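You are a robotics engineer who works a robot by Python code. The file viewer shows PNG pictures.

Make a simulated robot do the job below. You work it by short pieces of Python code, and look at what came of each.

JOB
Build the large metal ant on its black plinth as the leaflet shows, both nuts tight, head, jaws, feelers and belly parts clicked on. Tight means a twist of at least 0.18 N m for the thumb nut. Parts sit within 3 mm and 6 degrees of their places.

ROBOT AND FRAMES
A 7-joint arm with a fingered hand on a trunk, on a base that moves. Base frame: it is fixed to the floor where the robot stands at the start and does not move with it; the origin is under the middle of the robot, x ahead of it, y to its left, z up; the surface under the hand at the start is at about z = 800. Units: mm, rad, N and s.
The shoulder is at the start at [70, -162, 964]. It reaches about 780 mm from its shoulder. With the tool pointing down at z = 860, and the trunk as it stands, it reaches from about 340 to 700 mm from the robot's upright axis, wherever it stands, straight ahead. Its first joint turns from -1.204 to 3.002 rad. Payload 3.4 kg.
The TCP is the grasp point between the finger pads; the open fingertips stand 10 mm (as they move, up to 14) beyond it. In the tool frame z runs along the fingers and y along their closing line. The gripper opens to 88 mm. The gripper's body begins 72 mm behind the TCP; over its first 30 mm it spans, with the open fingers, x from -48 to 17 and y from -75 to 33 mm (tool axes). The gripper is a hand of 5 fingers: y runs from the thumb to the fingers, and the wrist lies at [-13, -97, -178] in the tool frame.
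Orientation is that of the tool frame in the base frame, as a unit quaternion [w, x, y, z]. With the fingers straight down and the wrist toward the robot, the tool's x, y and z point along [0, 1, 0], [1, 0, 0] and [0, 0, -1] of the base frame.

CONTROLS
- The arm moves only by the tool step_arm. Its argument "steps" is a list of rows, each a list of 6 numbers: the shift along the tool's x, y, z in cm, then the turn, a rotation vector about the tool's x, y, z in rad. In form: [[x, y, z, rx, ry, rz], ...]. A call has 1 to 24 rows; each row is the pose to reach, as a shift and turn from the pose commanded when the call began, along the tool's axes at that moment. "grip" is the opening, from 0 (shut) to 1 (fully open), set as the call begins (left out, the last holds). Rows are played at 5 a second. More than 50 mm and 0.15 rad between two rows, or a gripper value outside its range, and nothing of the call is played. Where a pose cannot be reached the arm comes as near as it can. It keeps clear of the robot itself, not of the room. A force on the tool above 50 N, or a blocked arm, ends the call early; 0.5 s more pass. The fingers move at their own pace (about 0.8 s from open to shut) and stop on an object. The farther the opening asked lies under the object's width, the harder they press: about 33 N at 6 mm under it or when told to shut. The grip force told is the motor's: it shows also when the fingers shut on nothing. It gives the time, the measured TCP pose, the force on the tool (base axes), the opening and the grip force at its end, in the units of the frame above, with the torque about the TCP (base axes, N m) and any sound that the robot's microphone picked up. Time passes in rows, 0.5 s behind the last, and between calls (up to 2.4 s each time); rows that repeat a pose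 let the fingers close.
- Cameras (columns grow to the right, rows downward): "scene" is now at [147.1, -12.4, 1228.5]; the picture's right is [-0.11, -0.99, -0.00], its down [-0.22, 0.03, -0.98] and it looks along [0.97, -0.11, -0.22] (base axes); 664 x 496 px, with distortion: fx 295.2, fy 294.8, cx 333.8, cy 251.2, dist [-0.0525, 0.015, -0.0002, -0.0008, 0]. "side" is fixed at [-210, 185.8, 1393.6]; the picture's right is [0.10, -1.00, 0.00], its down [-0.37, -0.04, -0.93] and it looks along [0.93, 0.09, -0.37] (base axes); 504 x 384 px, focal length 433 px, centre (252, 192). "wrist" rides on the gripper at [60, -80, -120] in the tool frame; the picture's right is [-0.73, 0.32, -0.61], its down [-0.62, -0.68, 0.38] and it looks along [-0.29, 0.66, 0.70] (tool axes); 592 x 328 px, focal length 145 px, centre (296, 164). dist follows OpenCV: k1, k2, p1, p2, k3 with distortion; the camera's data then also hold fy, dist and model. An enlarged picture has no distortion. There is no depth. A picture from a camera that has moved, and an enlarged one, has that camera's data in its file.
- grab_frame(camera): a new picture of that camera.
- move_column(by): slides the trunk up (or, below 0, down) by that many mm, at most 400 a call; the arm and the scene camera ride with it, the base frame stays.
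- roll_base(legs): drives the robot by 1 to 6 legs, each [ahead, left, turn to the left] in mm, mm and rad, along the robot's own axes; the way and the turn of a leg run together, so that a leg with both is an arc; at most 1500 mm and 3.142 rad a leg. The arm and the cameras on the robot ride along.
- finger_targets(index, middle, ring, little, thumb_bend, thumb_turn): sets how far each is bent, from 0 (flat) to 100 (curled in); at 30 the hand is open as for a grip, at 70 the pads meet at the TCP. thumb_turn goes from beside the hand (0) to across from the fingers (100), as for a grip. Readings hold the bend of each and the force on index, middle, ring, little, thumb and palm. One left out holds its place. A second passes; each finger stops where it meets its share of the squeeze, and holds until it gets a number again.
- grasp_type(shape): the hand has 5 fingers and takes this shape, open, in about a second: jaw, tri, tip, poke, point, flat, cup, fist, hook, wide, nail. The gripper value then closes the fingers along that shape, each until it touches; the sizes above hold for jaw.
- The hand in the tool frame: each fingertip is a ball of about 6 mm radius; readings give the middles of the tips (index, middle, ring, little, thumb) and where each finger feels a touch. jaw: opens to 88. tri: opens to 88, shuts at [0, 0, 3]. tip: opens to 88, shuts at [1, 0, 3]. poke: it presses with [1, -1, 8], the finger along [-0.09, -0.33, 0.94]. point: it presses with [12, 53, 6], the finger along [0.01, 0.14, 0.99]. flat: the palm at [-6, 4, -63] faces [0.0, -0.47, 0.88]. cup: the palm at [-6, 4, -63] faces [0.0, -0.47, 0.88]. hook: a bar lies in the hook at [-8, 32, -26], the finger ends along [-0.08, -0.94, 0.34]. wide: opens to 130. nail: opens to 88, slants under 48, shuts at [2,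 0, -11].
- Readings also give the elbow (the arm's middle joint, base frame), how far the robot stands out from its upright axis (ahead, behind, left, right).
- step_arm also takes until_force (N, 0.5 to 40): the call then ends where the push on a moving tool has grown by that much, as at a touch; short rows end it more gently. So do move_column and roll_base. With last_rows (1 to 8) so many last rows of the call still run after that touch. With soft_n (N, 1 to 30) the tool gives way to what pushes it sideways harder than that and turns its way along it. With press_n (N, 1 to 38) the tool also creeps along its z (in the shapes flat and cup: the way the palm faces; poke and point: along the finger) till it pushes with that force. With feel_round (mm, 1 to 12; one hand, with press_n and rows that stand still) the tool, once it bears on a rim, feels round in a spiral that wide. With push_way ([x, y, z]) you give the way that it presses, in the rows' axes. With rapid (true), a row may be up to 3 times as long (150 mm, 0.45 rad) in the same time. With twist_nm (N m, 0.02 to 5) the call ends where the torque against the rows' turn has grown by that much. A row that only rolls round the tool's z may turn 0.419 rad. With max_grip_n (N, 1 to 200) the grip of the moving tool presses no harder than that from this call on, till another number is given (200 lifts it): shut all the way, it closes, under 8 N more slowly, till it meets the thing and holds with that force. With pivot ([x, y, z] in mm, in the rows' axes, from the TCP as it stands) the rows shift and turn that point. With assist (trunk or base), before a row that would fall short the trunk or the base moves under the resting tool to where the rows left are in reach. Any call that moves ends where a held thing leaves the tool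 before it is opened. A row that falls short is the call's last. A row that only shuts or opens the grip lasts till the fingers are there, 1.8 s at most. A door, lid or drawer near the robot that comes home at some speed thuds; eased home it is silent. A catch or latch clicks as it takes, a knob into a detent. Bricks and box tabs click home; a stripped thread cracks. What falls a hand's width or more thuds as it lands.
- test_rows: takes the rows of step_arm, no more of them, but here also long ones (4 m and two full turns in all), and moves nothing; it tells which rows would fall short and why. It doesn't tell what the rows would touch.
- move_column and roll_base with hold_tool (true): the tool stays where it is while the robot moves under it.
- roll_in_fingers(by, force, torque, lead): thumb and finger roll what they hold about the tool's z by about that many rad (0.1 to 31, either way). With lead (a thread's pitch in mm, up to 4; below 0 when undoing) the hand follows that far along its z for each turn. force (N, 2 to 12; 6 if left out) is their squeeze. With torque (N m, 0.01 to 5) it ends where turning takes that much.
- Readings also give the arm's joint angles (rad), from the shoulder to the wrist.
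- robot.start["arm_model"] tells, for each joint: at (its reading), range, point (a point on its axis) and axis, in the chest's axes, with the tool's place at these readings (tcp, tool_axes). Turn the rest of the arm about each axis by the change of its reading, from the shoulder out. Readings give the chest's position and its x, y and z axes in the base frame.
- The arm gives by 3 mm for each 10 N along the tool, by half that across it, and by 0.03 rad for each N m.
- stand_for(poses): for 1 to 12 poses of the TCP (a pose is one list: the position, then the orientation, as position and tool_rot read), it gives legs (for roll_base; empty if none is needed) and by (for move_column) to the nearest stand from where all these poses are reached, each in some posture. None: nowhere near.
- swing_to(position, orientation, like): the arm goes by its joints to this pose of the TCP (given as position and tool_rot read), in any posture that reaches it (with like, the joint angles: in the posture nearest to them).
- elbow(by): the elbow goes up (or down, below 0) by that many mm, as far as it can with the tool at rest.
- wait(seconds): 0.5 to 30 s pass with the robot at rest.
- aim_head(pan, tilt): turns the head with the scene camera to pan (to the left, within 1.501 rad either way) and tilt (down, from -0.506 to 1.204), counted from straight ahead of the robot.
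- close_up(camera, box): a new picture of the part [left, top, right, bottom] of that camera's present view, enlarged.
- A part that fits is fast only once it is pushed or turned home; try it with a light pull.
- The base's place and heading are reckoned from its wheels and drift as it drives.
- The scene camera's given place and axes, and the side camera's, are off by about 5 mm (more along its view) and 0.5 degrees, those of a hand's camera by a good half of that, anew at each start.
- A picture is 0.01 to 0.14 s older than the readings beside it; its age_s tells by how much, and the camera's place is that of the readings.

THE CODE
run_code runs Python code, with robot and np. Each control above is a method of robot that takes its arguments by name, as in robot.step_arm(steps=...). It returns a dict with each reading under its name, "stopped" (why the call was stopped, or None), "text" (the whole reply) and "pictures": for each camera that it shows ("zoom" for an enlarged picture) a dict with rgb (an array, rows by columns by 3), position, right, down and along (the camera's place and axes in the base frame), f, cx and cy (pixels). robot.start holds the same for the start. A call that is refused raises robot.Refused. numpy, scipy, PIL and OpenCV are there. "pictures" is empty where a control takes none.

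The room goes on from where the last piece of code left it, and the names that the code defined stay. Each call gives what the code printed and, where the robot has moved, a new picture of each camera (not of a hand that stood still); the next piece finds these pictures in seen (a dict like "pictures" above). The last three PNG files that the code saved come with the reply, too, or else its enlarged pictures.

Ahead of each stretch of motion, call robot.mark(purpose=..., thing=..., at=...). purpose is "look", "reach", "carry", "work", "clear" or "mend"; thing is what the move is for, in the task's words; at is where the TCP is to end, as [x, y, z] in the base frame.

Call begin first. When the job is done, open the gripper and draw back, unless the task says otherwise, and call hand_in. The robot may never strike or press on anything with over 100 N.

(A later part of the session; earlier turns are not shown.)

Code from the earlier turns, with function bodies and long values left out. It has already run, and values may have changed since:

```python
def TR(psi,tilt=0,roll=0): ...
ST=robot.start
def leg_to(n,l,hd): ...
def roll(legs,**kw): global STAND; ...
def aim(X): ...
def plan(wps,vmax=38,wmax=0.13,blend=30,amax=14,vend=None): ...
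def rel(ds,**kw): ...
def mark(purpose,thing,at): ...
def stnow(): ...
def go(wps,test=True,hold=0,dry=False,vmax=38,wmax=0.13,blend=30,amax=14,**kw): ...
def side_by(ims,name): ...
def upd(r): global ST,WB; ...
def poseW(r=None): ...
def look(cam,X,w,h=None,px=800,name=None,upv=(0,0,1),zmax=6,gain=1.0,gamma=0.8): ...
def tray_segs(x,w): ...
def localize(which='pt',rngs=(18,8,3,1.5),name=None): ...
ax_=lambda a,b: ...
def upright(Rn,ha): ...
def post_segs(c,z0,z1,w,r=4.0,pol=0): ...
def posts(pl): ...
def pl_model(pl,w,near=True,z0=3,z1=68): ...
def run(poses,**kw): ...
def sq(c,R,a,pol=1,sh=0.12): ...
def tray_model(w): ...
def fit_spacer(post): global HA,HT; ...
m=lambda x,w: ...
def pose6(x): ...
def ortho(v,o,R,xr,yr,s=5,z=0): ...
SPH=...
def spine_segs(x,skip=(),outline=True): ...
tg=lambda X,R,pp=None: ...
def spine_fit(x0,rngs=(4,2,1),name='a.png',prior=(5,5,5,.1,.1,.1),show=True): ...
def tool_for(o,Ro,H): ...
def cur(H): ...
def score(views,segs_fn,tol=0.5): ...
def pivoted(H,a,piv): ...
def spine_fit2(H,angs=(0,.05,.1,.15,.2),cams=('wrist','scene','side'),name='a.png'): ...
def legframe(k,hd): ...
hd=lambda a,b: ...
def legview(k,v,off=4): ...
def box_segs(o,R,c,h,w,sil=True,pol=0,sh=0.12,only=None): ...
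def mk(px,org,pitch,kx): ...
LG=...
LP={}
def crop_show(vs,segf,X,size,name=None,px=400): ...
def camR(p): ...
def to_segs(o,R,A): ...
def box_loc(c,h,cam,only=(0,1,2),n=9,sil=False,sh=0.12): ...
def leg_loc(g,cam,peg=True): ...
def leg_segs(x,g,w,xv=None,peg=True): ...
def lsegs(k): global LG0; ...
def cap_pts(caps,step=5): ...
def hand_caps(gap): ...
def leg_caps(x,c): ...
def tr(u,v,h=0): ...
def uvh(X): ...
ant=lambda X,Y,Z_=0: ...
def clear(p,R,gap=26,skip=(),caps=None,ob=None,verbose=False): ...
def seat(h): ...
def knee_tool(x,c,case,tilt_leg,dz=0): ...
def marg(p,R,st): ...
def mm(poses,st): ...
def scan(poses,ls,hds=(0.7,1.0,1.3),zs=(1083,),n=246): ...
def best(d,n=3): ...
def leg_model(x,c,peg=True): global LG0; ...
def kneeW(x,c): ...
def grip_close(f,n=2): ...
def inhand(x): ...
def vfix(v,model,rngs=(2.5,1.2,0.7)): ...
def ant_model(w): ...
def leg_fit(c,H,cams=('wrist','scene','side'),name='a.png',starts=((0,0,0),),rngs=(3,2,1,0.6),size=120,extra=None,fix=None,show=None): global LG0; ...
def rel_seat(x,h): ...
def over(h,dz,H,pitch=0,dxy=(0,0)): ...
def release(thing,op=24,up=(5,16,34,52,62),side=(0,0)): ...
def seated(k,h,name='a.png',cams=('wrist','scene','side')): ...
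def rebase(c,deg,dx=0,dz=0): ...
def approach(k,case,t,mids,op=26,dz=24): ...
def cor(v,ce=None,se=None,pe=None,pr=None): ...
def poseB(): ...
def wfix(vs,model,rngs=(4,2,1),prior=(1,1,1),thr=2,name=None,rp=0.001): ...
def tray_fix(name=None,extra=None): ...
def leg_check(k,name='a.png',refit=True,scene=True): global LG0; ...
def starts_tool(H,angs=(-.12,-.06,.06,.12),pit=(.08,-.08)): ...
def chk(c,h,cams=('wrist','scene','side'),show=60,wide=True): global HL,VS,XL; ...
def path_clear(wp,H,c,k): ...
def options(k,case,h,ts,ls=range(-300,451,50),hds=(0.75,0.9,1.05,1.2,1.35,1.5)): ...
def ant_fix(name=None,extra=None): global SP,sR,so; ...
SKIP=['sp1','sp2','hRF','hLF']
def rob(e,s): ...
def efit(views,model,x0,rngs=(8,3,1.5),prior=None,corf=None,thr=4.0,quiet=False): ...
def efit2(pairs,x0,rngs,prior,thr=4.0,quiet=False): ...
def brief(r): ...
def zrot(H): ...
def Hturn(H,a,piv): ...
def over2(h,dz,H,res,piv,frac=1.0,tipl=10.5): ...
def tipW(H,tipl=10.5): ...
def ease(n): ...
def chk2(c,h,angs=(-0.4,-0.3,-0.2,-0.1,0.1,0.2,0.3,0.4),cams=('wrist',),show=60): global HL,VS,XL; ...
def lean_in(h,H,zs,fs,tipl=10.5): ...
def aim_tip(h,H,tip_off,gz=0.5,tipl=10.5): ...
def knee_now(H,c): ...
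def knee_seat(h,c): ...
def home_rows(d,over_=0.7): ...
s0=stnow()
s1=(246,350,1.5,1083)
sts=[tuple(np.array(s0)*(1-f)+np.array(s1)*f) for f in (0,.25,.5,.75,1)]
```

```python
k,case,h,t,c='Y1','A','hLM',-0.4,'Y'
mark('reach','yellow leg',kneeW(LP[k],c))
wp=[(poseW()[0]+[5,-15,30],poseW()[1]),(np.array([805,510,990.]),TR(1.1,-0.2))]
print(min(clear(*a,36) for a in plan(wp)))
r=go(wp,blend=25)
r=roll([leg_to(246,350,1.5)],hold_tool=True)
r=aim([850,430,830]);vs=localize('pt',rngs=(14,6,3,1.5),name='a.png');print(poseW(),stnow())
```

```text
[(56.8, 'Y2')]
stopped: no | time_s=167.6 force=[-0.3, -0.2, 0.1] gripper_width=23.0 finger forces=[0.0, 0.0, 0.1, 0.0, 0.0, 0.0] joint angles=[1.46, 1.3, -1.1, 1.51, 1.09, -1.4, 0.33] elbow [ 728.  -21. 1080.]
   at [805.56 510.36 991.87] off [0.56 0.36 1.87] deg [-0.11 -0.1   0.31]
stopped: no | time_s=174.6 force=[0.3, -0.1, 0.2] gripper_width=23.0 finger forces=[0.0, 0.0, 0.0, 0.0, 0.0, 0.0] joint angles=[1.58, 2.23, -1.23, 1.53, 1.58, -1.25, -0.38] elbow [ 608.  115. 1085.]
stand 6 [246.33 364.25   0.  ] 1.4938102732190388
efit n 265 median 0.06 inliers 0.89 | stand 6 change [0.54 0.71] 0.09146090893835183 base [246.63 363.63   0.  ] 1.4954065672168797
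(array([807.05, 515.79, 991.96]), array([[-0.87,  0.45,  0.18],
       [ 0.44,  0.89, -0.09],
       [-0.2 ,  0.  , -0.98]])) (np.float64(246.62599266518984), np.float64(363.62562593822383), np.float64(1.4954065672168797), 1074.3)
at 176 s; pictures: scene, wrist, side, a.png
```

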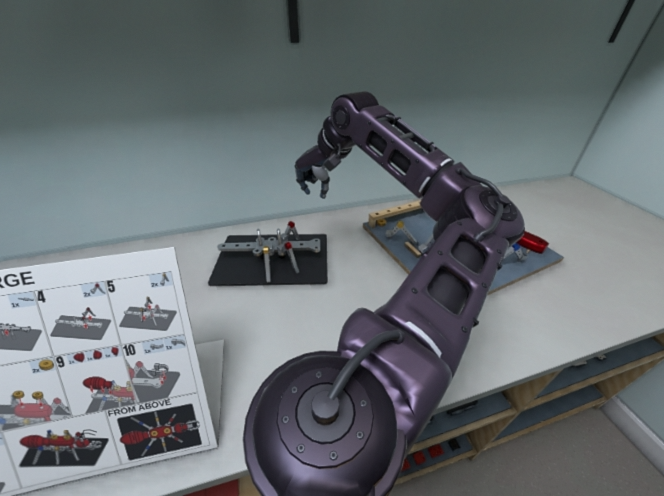

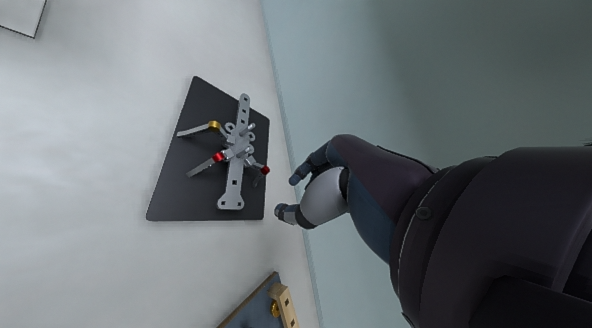

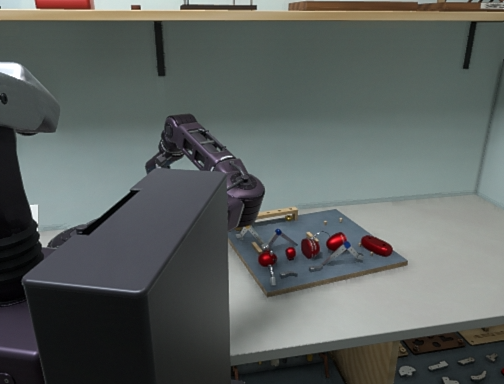

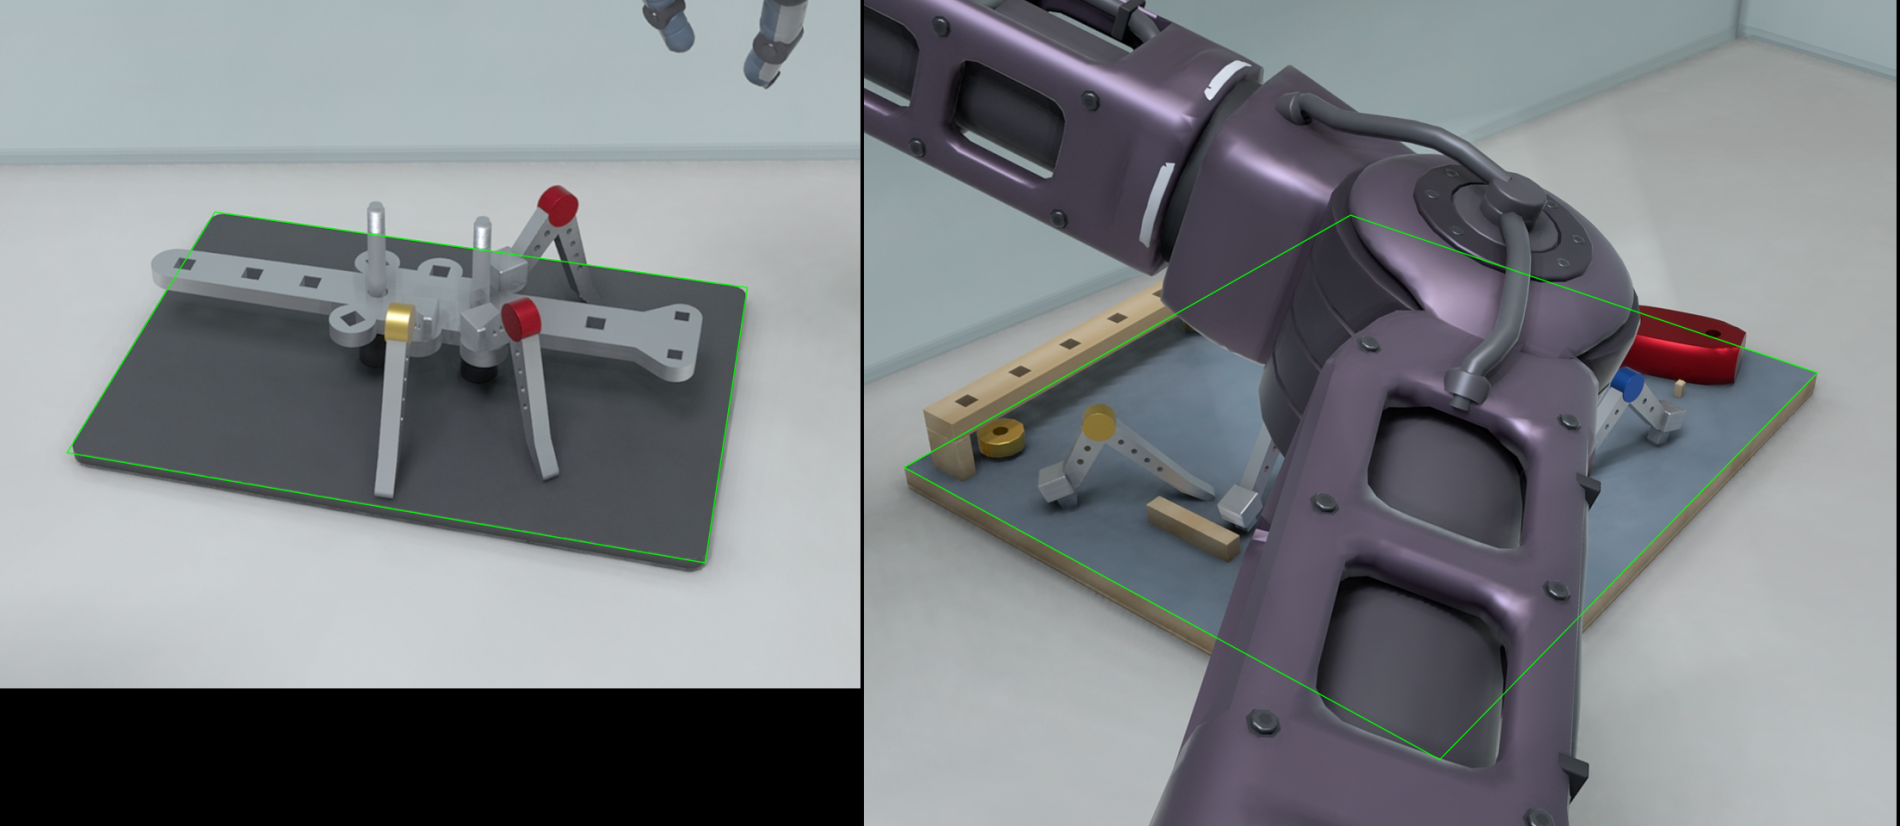

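```python
r=upd(robot.grasp_type(shape='tri'));brief(r);print(r['fingertips'],r['bend'])
p,R=poseW();v=look('scene',p+R@[0,0,-35],200,200,px=800);v2=look('wrist',p+R@[0,0,-15],200,200,px=800);side_by([v['rgb'],v2['rgb']],'a.png')
```

```text
stopped: no | time_s=177.0 force=[-0.4, -0.1, 0.2] gripper_width=78.9 finger forces=[0.0, 0.1, 0.0, 0.0, 0.0, 0.1] joint angles=[1.58, 2.23, -1.23, 1.53, 1.58, -1.25, -0.38] elbow [ 607.  118. 1081.]
[[7.5, 49.1, 1.8], [-7.2, 45.7, 3.5], [-21.1, -6.7, -46.3], [-31.0, -6.9, -51.6], [-0.4, -49.0, 1.6]] [32.0, 34.0, 95.0, 96.0, 34.0, 98.0]
at 185 s; pictures: scene, wrist, side, a.png
```

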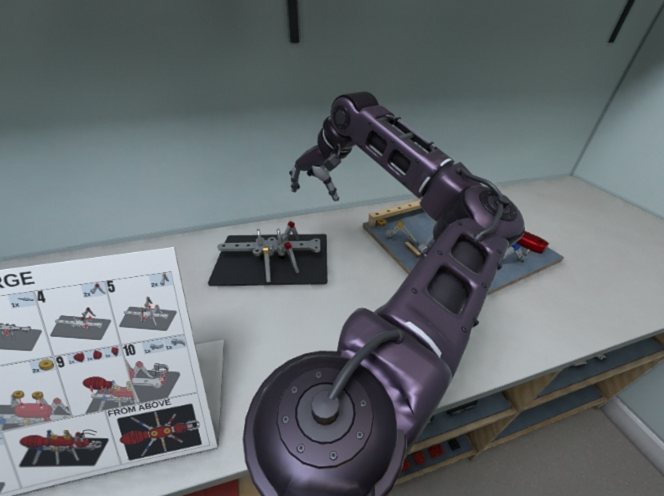

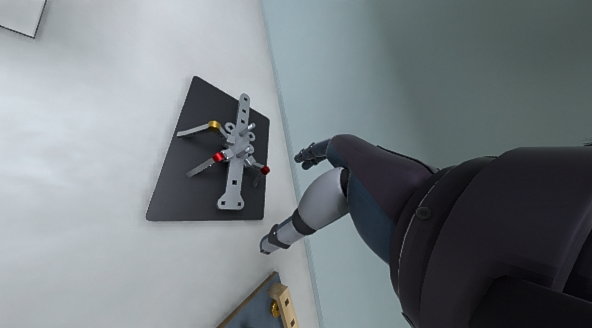

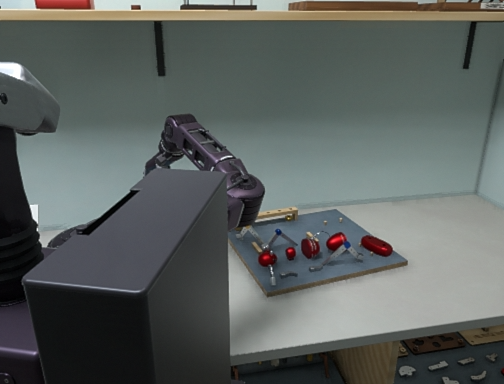

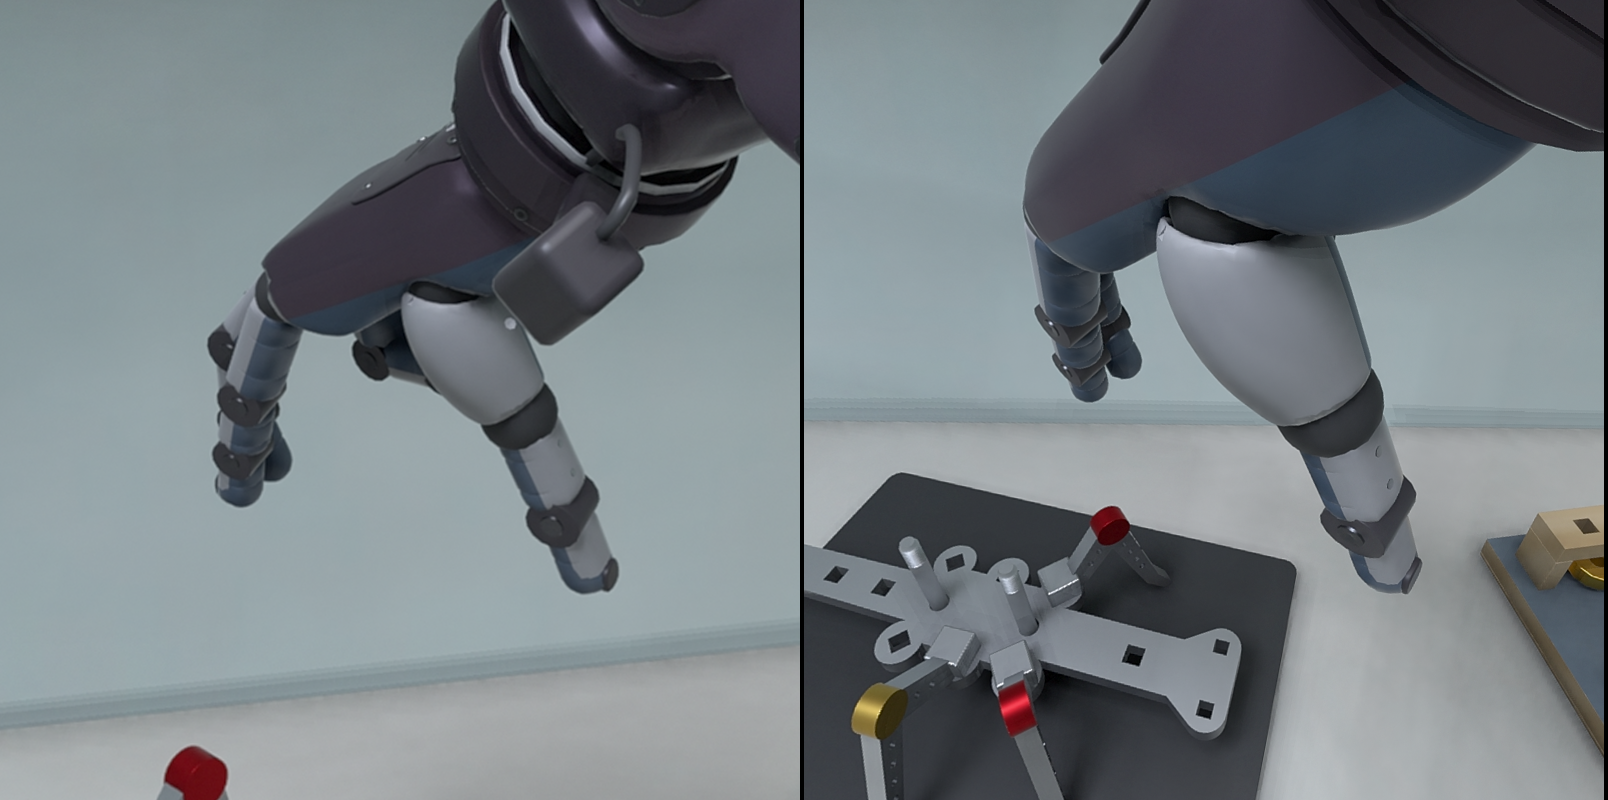

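```python
SHAPE='tri'
def hand_caps(gap):
    h=gap/2;k=np.clip((h-8)/40,0,1);A=np.array
    def fing(x0,x1,dz=0): return [A([x0,h,3.2+dz]),A([x0+(x1-x0)*.2,h+11-5*k,-11-2*k+dz]),A([x0+(x1-x0)*.5,h+21-19*k,-30-3*k+dz]),A([x1,27,-70])]
    fs={'tip':[fing(0.5,8)],'nail':[fing(0.5,8)],'tri':[fing(7.4,8),fing(-7.3,-8)],'jaw':[fing(5,8),fing(-9,-8),fing(-23,-24,-3),fing(-36,-40,-15)]}[SHAPE]
    th=[A([0,-h,3.5]),A([1,-h-11+6*k,-10-3*k]),A([2,-h-20+24*k,-32-3*k]),A([6,-20,-68])]
    c=[(th[0],th[1],7.5),(th[1],th[2],9),(th[2]*.8+th[3]*.2,th[3],14)]
    for ix in fs: c+=[(ix[0],ix[1],6.5),(ix[1],ix[2],8.5),(ix[2],ix[3],9.5)]
    for t,d,pp,m in [((-7,-3,-42),(-8,12,-29),(-9,31,-36),(-8,27,-72)),((-21,-6,-49),(-23,8,-35),(-25,28,-39),(-24,25,-72)),((-30,-7,-54),(-35,5,-42),(-40,22,-43),(-40,20,-68))][len(fs)-1:]:
        c+=[(A(t),A(d),7.5),(A(d),A(pp),8.5),(A(pp),A(m),9)]
    for x_ in (3,-15,-34): c.append((A([x_,18,-76]),A([x_*0.7-3,-45,-110]),15))
    c+=[(A([-13,-60,-128]),A([-13,-97,-178]),44),(A([63,-88,-128]),A([63,-88,-128.1]),20),(A([60,-88,-130]),A([0,-70,-130]),10)]
    return c
PINCH=np.array([-0.5,-1.0,3.0])
def knee_tool(x,c,case,tilt_leg,dz=0):
    o,R=pose6(x);Rl=TR(np.pi/2 if case=='A' else -np.pi/2,tilt_leg);Rt=R@Rl
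    return o+R@[LG[c][0],0,LG[c][1]]-Rt@PINCH+[0,0,dz],Rt
print(clear(*knee_tool(seat(h),c,case,t),36,(k,),verbose=True),clear(*knee_tool(LP[k],c,case,t),38,(k,),verbose=True))
Tg=knee_tool(LP[k],c,case,t,1.0);print(Tg[0],mm([Tg],stnow()))
mids=[(np.array([850,380,980.]),TR(0.2,-0.15))]
go(mids+[(Tg[0]+[0,0,75],Tg[1]),(Tg[0]+[0,0,24],Tg[1])],dry=True,blend=22)
approach(k,case,t,mids)
```

```text
[(10.3, 'R2'), (27.7, 'posts'), (27.7, 'spine')] [(38.6, 'rack'), (40.1, 'floor'), (62.9, 'B1')]
[875.54 303.84 871.01] 0.5191983545969792
17 every row is in reach
clearance [(57.2, 'rack')]
stopped: no | time_s=192.0 force=[0.0, -0.1, -0.2] gripper_width=25.9 finger forces=[0.0, 0.1, 0.0, 0.1, 0.1, 0.1] joint angles=[0.76, 1.99, -1.64, 1.06, 1.28, -1.18, 0.92] elbow [ 675.  194. 1143.]
   at [875.61 304.69 896.68] off [0.07 0.85 1.67] deg [ 0.32 -0.08  0.29]
efit n 170 median 0.04 inliers 0.90 | hand pose fix [-0.25 -2.78  0.28] [-0.06  0.02 -0.04] (was [ 0.43 -1.28 -0.02] )
efit n 178 median 0.09 inliers 0.94 | leg moved [-0.09  0.35  0.08] [-0.23 -0.09 -0.09]
knee in tool [18.56 -0.87 21.98] leg y in tool [-0.01  1.    0.01] tips [[6.6, 18.1, 3.9], [0.0, -20.0, 2.1]]
at 192 s; pictures: scene, wrist, side, a.png
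```

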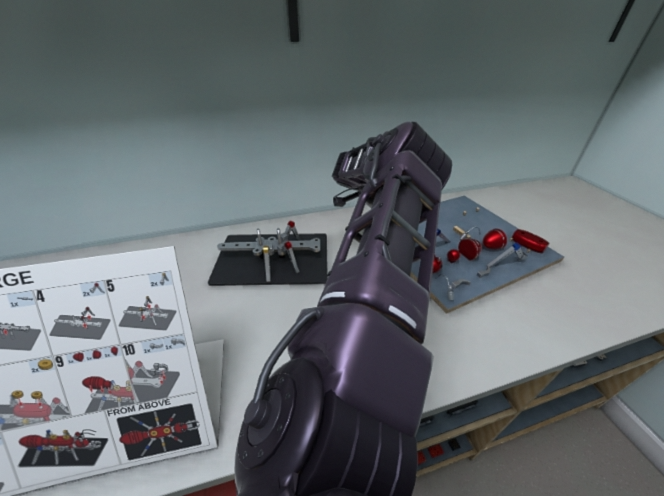

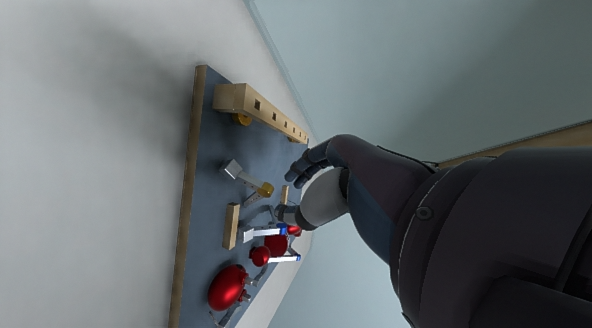

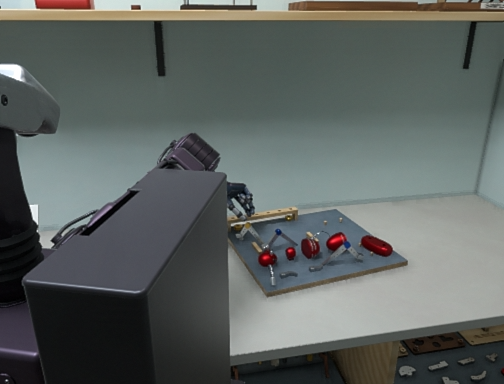

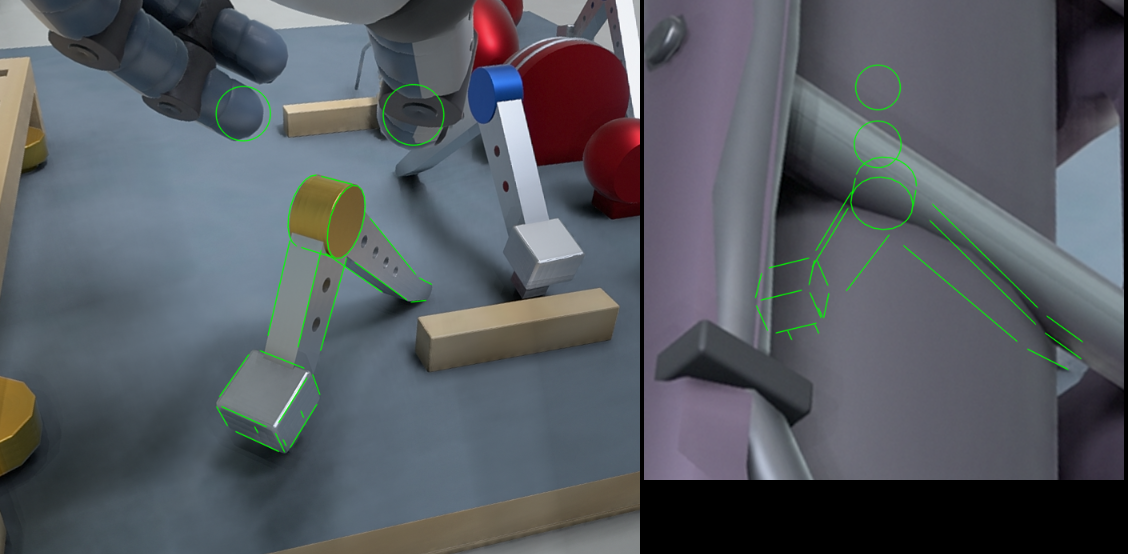

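```python
Tg=knee_tool(LP[k],c,case,t,0.3); r=run([(Tg[0]+[0,0,z],Tg[1]) for z in (22,15,9,5,2,0)],until_force=2.5); leg_check(k,scene=False);print(ST['fingertips'])
```

```text
stopped: no | time_s=193.8 force=[0.0, -0.4, 0.2] gripper_width=25.9 finger forces=[0.0, 0.0, 0.1, 0.0, 0.0, 0.0] joint angles=[0.78, 1.92, -1.72, 1.02, 1.29, -1.15, 0.96] elbow [ 683.  205. 1125.]
   at [875.8  306.49 869.16] off [ 0.33  2.32 -1.22] deg [-0.3  -0.09 -0.38]
efit n 142 median 0.04 inliers 0.92 | hand pose fix [-0.73 -1.57  0.06] [-0.05 -0.02  0.11] (was [ 0.07 -0.38  0.06] )
efit n 166 median 0.08 inliers 0.93 | leg moved [ 0.07  0.01 -0.04] [ 0.09 -0.04  0.04]
knee in tool [-1.72 -0.15  2.94] leg y in tool [ 0.01  1.   -0.  ] tips [[6.6, 18.1, 3.9], [0.0, -20.0, 2.1]]
[[6.6, 18.1, 3.9], [-7.6, 19.4, 3.1], [-20.6, -6.0, -46.9], [-31.0, -6.9, -51.6], [0.0, -20.0, 2.1]]
at 194 s; pictures: scene, wrist, side, a.png
```

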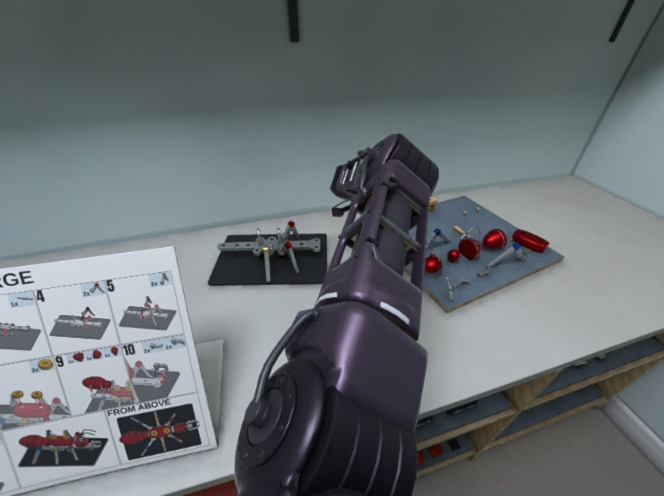

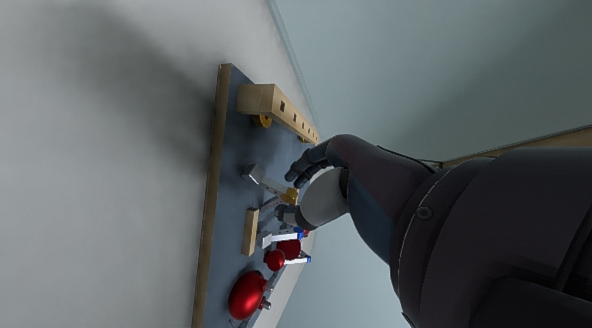

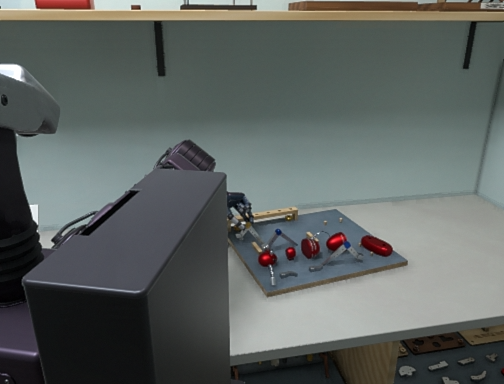

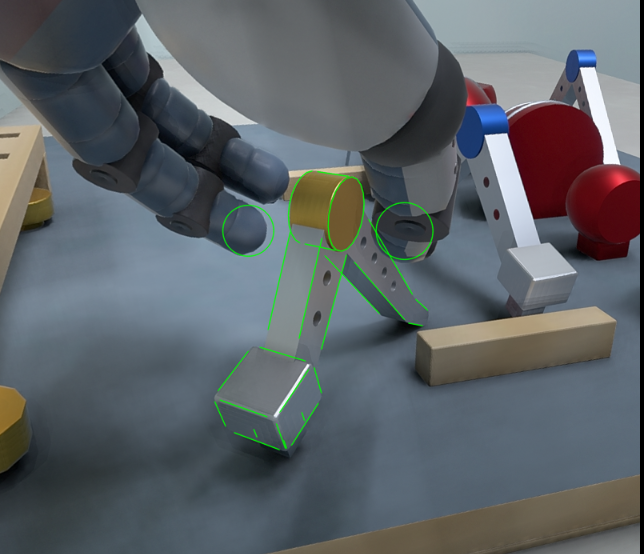

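```python
HL=inhand(LP[k]); r=grip_close(10)
XL,HL,VS=leg_fit(c,HL,cams=('wrist',),starts=starts_tool(HL,(-0.2,-0.1,0.1,0.2)),show=110);print(HL[1][:,1])
```

```text
stopped: no | time_s=195.1 force=[0.2, 0.3, 0.1] gripper_width=3.6 finger forces=[4.2, 3.6, 0.1, 0.0, 7.7, 0.0] joint angles=[0.78, 1.92, -1.72, 1.02, 1.29, -1.15, 0.96] elbow [ 683.  205. 1125.]
   > mean force: [-0.1, -0.04, 0.18]
   > touch: [[6.2, 2.8, 3.4], [-7.4, 1.5, 3.4], -, -, [0.0, -7.6, 3.0]]
   at [875.14 305.18 868.96]
stopped: no | time_s=195.9 force=[0.4, 0.1, -0.7] gripper_width=2.0 finger forces=[6.1, 4.8, 0.0, 0.0, 10.5, 0.1] joint angles=[0.78, 1.92, -1.72, 1.02, 1.29, -1.15, 0.96] elbow [ 683.  205. 1125.]
   > mean force: [0.35, 0.23, 0.18]
   > touch: [[6.6, 2.6, 4.5], [-5.8, 2.2, 3.1], -, -, [-0.6, -7.2, 3.2]]
   at [875.03 305.28 869.06]
[[6.9, 5.7, 3.9], [-6.4, 6.0, 2.5], [-21.3, -6.1, -51.9], [-29.8, -6.5, -56.7], [0.2, -10.8, 3.1]]
164; 72; 163; 58; 67; 100; 164; efit n 189 median 0.05 inliers 0.96 | leg [880.84 323.6  827.9 ] [-114.46  -21.44    1.29] knee in tool [-1.88 -3.19  2.18]
[-0.06  1.    0.03]
at 196 s; pictures: scene, wrist, side, a.png
```

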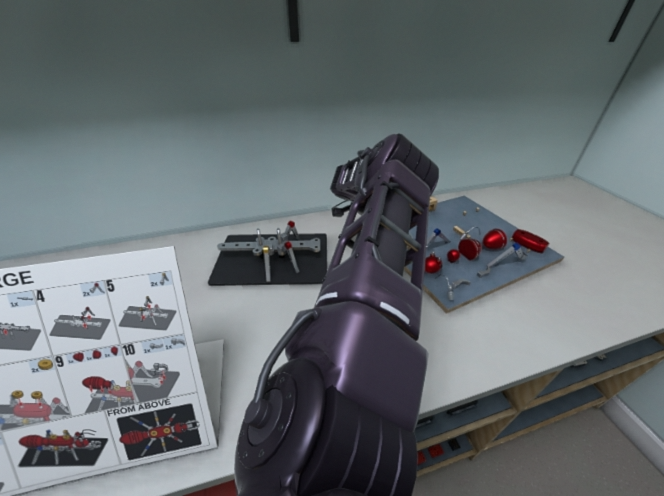

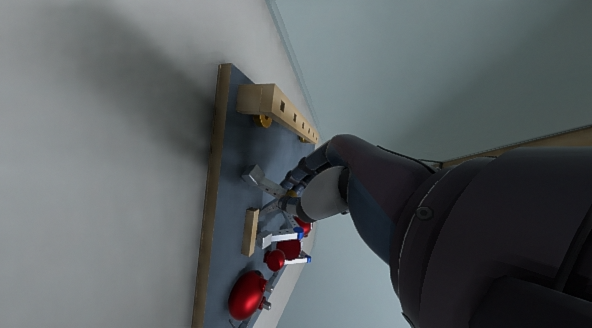

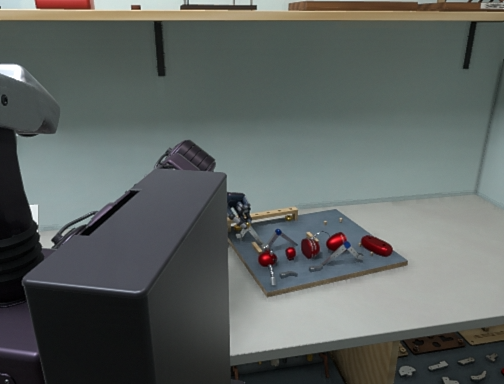

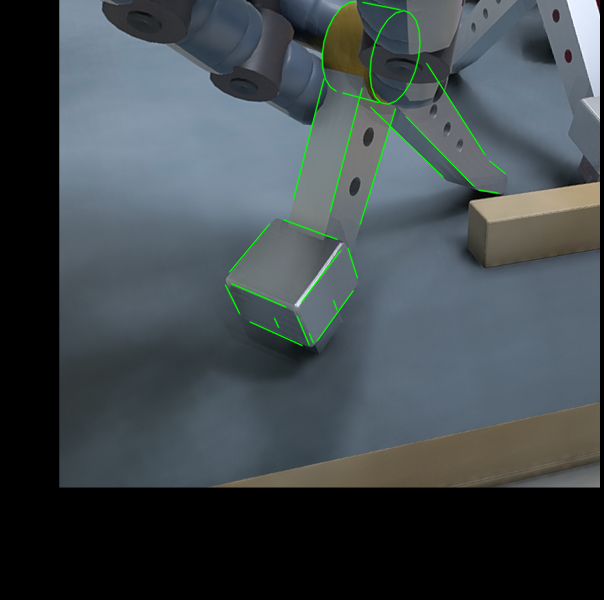

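```python
p,R=poseW();T=over(h,22,HL)
wp=[(p+[0,0,95],R),(np.array([875,450,985.]),TR(0.65,-0.25)),(T[0]+[0,-10,70],T[1]),(T[0]+[0,0,40],T[1]),T]
path_clear(wp,HL,c,k);print([round(mm([w],stnow()),2) for w in wp])
go(wp,dry=True,blend=22,vmax=36,amax=9)
```

```text
clearance hand (29.5, 'R2') leg (9.3, 'floor')
[np.float64(0.47), np.float64(0.34), np.float64(0.43), np.float64(0.49), np.float64(0.49)]
25 every row is in reach
at 196 s; pictures: scene, wrist, side
```

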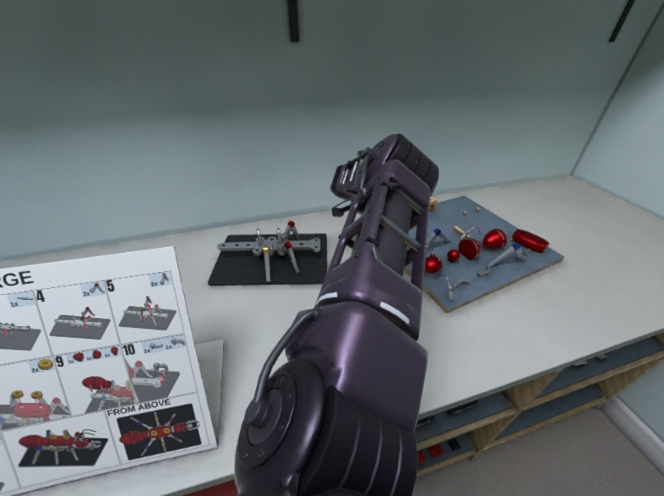

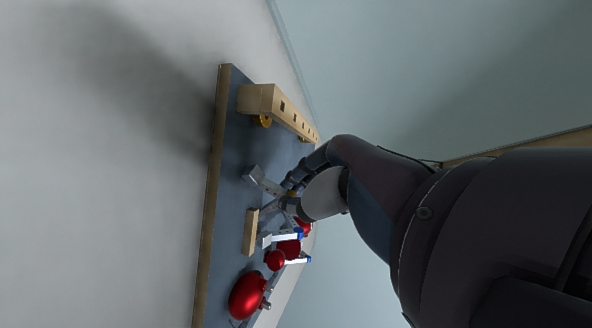

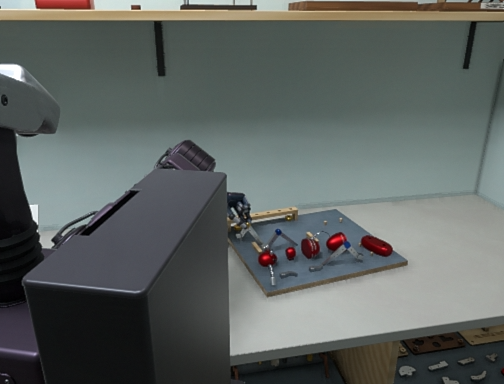

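```python
mark('carry','yellow leg',over(h,0,HL)[0])
print(len(plan(wp,38,0.13,22,10)))
r=go(wp,blend=22,vmax=38,amax=10);chk2(c,h,angs=(-0.2,-0.1,0.1,0.2),cams=('wrist','scene'),show=80)
```

```text
24
stopped: no | time_s=201.0 force=[0.4, 0.5, -1.2] gripper_width=0.2 finger forces=[6.1, 4.6, 0.0, 0.0, 10.2, 0.0] joint angles=[1.41, 1.86, -1.51, 1.06, 2.12, -0.9, -1.3] elbow [ 687.  201. 1086.]
   > touch: [[6.6, 1.9, 3.9], [-5.5, 1.9, 2.7], -, -, [0.7, -6.3, 2.5]]
   at [860.68 640.24 900.6 ] off [-0.01  3.47  0.21] deg [0.32 0.45 0.05]
efit n 498 median 0.05 inliers 0.96 | hand fix [ 1.14 -1.26  0.62] [-0.1  -0.11 -0.03] spine moved [ 0.03 -0.13] 0.09
view fixes [[-0.24, 0.13]]
296; 106; 296; 296; 296; 296; 296; efit n 338 median 0.06 inliers 0.93 | leg [829.38 634.84 868.46] [ 3.95 -1.06  1.73] knee in tool [-1.8  -3.15  3.15]
peg root in socket frame [ 1.42  2.85 21.33] tip [ 1.61  3.17 10.84] yaw,pitch,roll [ 0.8  -1.06  1.73]
[8.0, 4.9, 3.3] [0.8, -10.9, 3.0] leg y in tool [-0.05  1.   -0.  ]
at 201 s; pictures: scene, wrist, side, a.png
```

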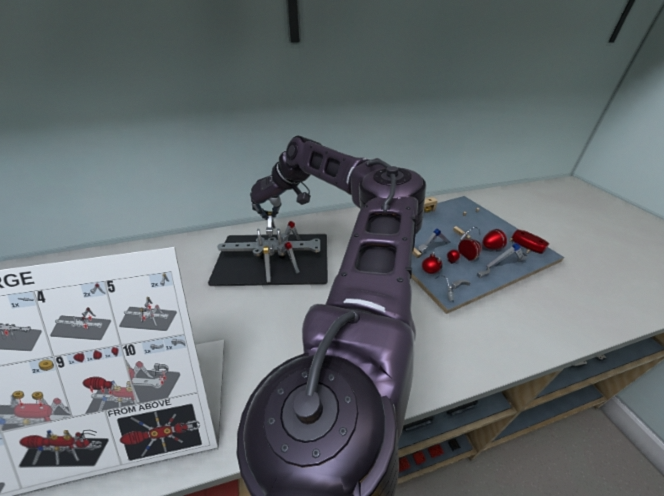

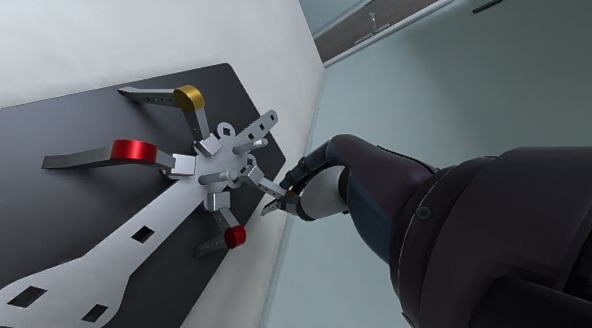

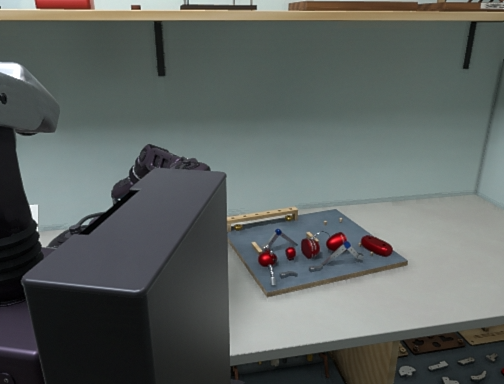

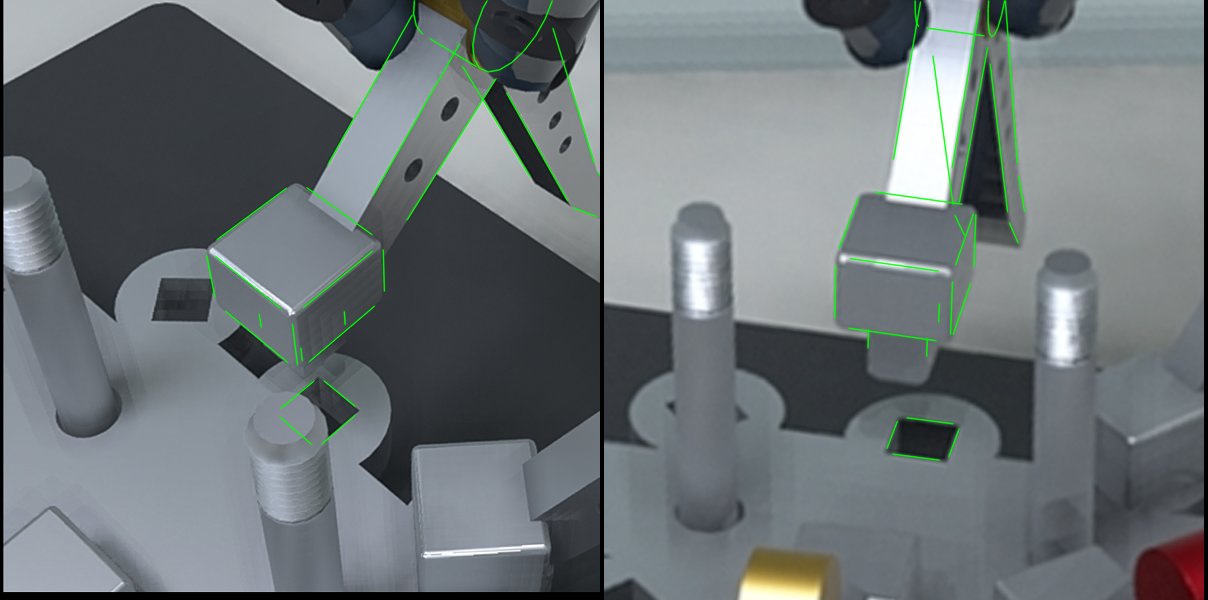

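```python
Rs=pose6(seat(h))[1];T=over(h,13,HL);T=(T[0]+Rs@[0.5,0,0],T[1])
r=go([T],amax=5,vmax=10,wmax=0.05);chk2(c,h,angs=(-0.1,0.1),cams=('wrist','scene'),show=60)
```

```text
stopped: no | time_s=201.9 force=[0.1, -0.2, -1.5] gripper_width=1.2 finger forces=[6.8, 3.6, 0.1, 0.0, 10.2, 0.0] joint angles=[1.4, 1.84, -1.53, 1.04, 2.12, -0.9, -1.29] elbow [ 690.  208. 1085.]
   > touch: [[7.4, 1.7, 3.9], [-8.0, 2.6, 3.2], -, -, [1.3, -7.6, 3.9]]
   at [862.34 637.67 890.88] off [ 1.31  0.89 -1.42] deg [ 0.03 -0.07  0.08]
efit n 496 median 0.05 inliers 0.95 | hand fix [-0.53 -1.39  0.25] [-0.02 -0.03 -0.08] spine moved [-0.03 -0.06] 0.00
view fixes [[-0.34, 0.18]]
284; 283; 284; 284; 284; efit n 328 median 0.07 inliers 0.93 | leg [829.53 632.13 858.58] [ 2.42 -0.07 -0.18] knee in tool [-2.02 -2.97  3.27]
peg root in socket frame [ 1.45  0.18 11.46] tip [1.47 0.15 0.96] yaw,pitch,roll [-0.73 -0.07 -0.18]
[7.7, 6.1, 3.6] [0.8, -10.9, 3.0] leg y in tool [-0.07  1.    0.01]
at 202 s; pictures: scene, wrist, side, a.png
```

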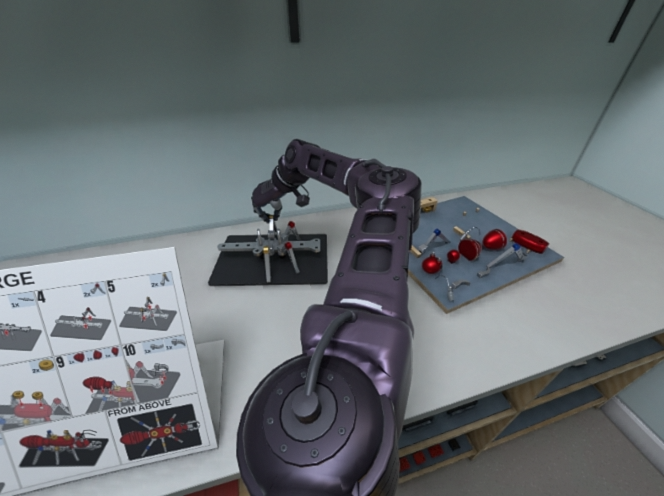

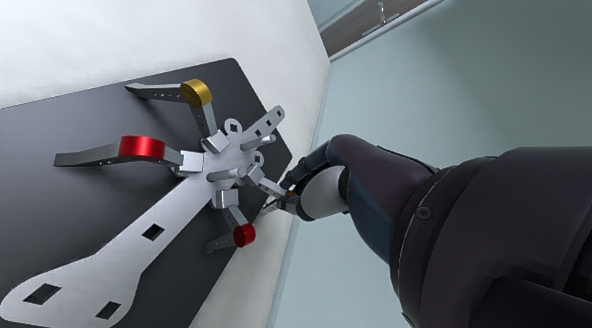

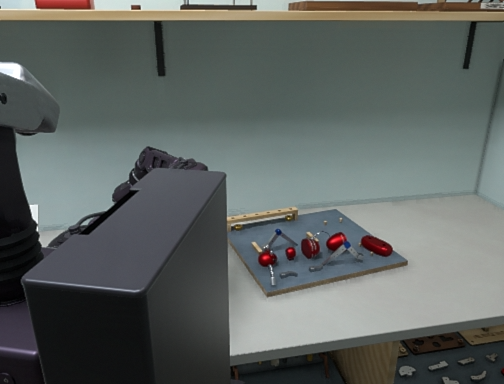

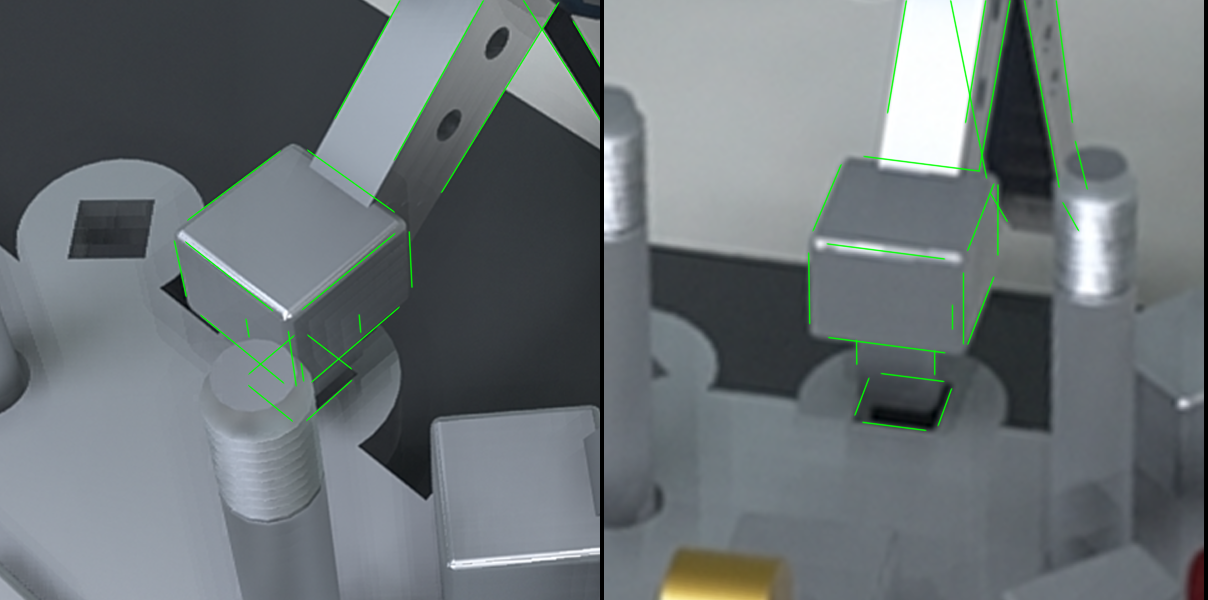

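```python
def insert(h,H,thing,xo=0.4,f=3):
    Rs=pose6(seat(h))[1];o=pose6(cur(H))[0];d=ant(*SPH[h])-o;mark('work',thing,poseW()[0]+d)
    z0=-d[2];dl=np.array([d[0],d[1],0])
    rows=[dl*0.7+Rs@[xo*.7,0,0]+[0,0,-0.2]]+[dl+Rs@[xo*w,0,0]+[0,0,z-z0] for z,w in ((min(z0-0.6,10.8),1),(9.5,1),(8,0.8),(6,0.4),(3.5,0),(1.2,0),(0,0),(-0.7,0))]
    return rel(rows,until_force=f)
r=insert(h,HL,'yellow leg');chk2(c,h,angs=(-0.1,0.1),cams=('wrist','scene'),show=60)
```

```text
stopped: stopped in row 6: the force on the tool  | time_s=203.7 force=[-0.3, 0.9, 0.5] gripper_width=1.3 finger forces=[7.1, 3.8, 0.0, 0.1, 10.2, 0.0] joint angles=[1.4, 1.85, -1.54, 1.05, 2.13, -0.89, -1.29] elbow [ 686.  204. 1083.]
   > touch: [[6.8, 2.0, 4.4], [-6.6, 1.1, 4.8], -, -, [0.0, -6.8, 3.0]]
   at [861.14 635.99 886.95]
efit n 484 median 0.06 inliers 0.96 | hand fix [-0.57  1.14  0.19] [0.01 0.07 0.08] spine moved [-0.66 -0.1 ] -0.43
view fixes [[-0.08, 0.18]]
280; 280; 282; 280; 279; efit n 329 median 0.07 inliers 0.96 | leg [827.29 631.42 857.08] [ 2.59  3.03 -1.45] knee in tool [-2.19 -3.26  3.13]
peg root in socket frame [-0.16 -0.17  9.96] tip [-0.71 -0.43 -0.52] yaw,pitch,roll [-0.13  3.03 -1.45]
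[7.9, 4.3, 4.9] [-0.5, -10.2, 2.5] leg y in tool [-0.05  1.    0.03]
at 204 s; pictures: scene, wrist, side, a.png
```

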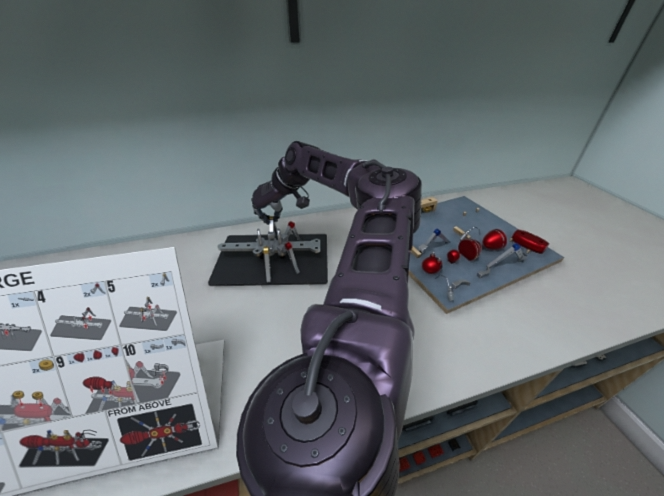

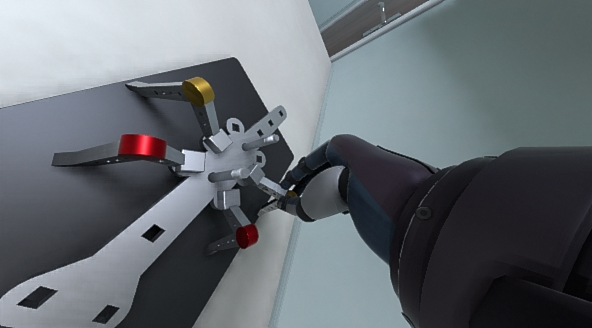

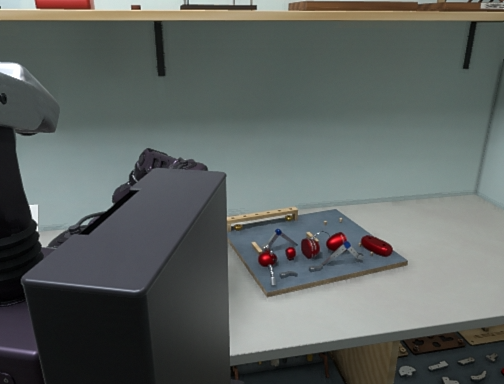

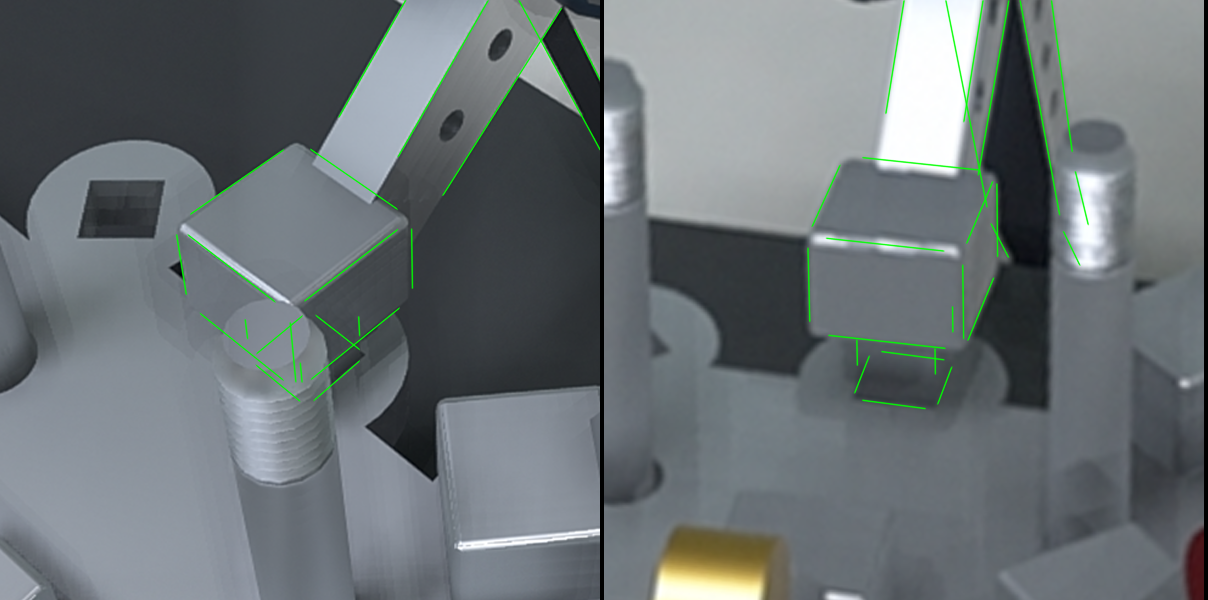

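```python
print(ST['text'][:600])
X=ant(*SPH[h]);v1=look('scene',X+[0,0,3],30,30,px=800,gamma=0.6);v2=look('wrist',X+[0,0,3],30,30,px=800,gamma=0.6)
side_by([v1['rgb'],v2['rgb']],'a.png')
```

```text
time_s: 203.7
position: [884.2, 613.0, 887.0]
tool_rot: [0.178, -0.038, 0.983, -0.003]
force: [-0.3, 0.9, 0.5]
ft_torque: [-0.02, 0.0, 0.02]
gripper_width: 1.3
finger_force: 10.1
shape: tri
bend: [68.0, 69.0, 100.0, 100.0, 67.0, 100.0]
finger forces: [7.1, 3.8, 0.0, 0.1, 10.2, 0.0]
fingertips: [[7.9, 4.3, 4.9], [-8.5, 6.6, 4.2], [-20.3, -3.9, -54.6], [-30.6, -4.5, -57.9], [-0.5, -10.2, 2.5]]
touch: [[6.8, 2.0, 4.4], [-6.6, 1.1, 4.8], -, -, [0.0, -6.8, 3.0]]
joint angles: [1.396, 1.848, -1.545, 1.047, 2.126, -0.888, -1.29]
elbow: [612.2, 380.3, 1083.2]
joints allow a turn about the tool's z of:
at 204 s; pictures: a.png
```

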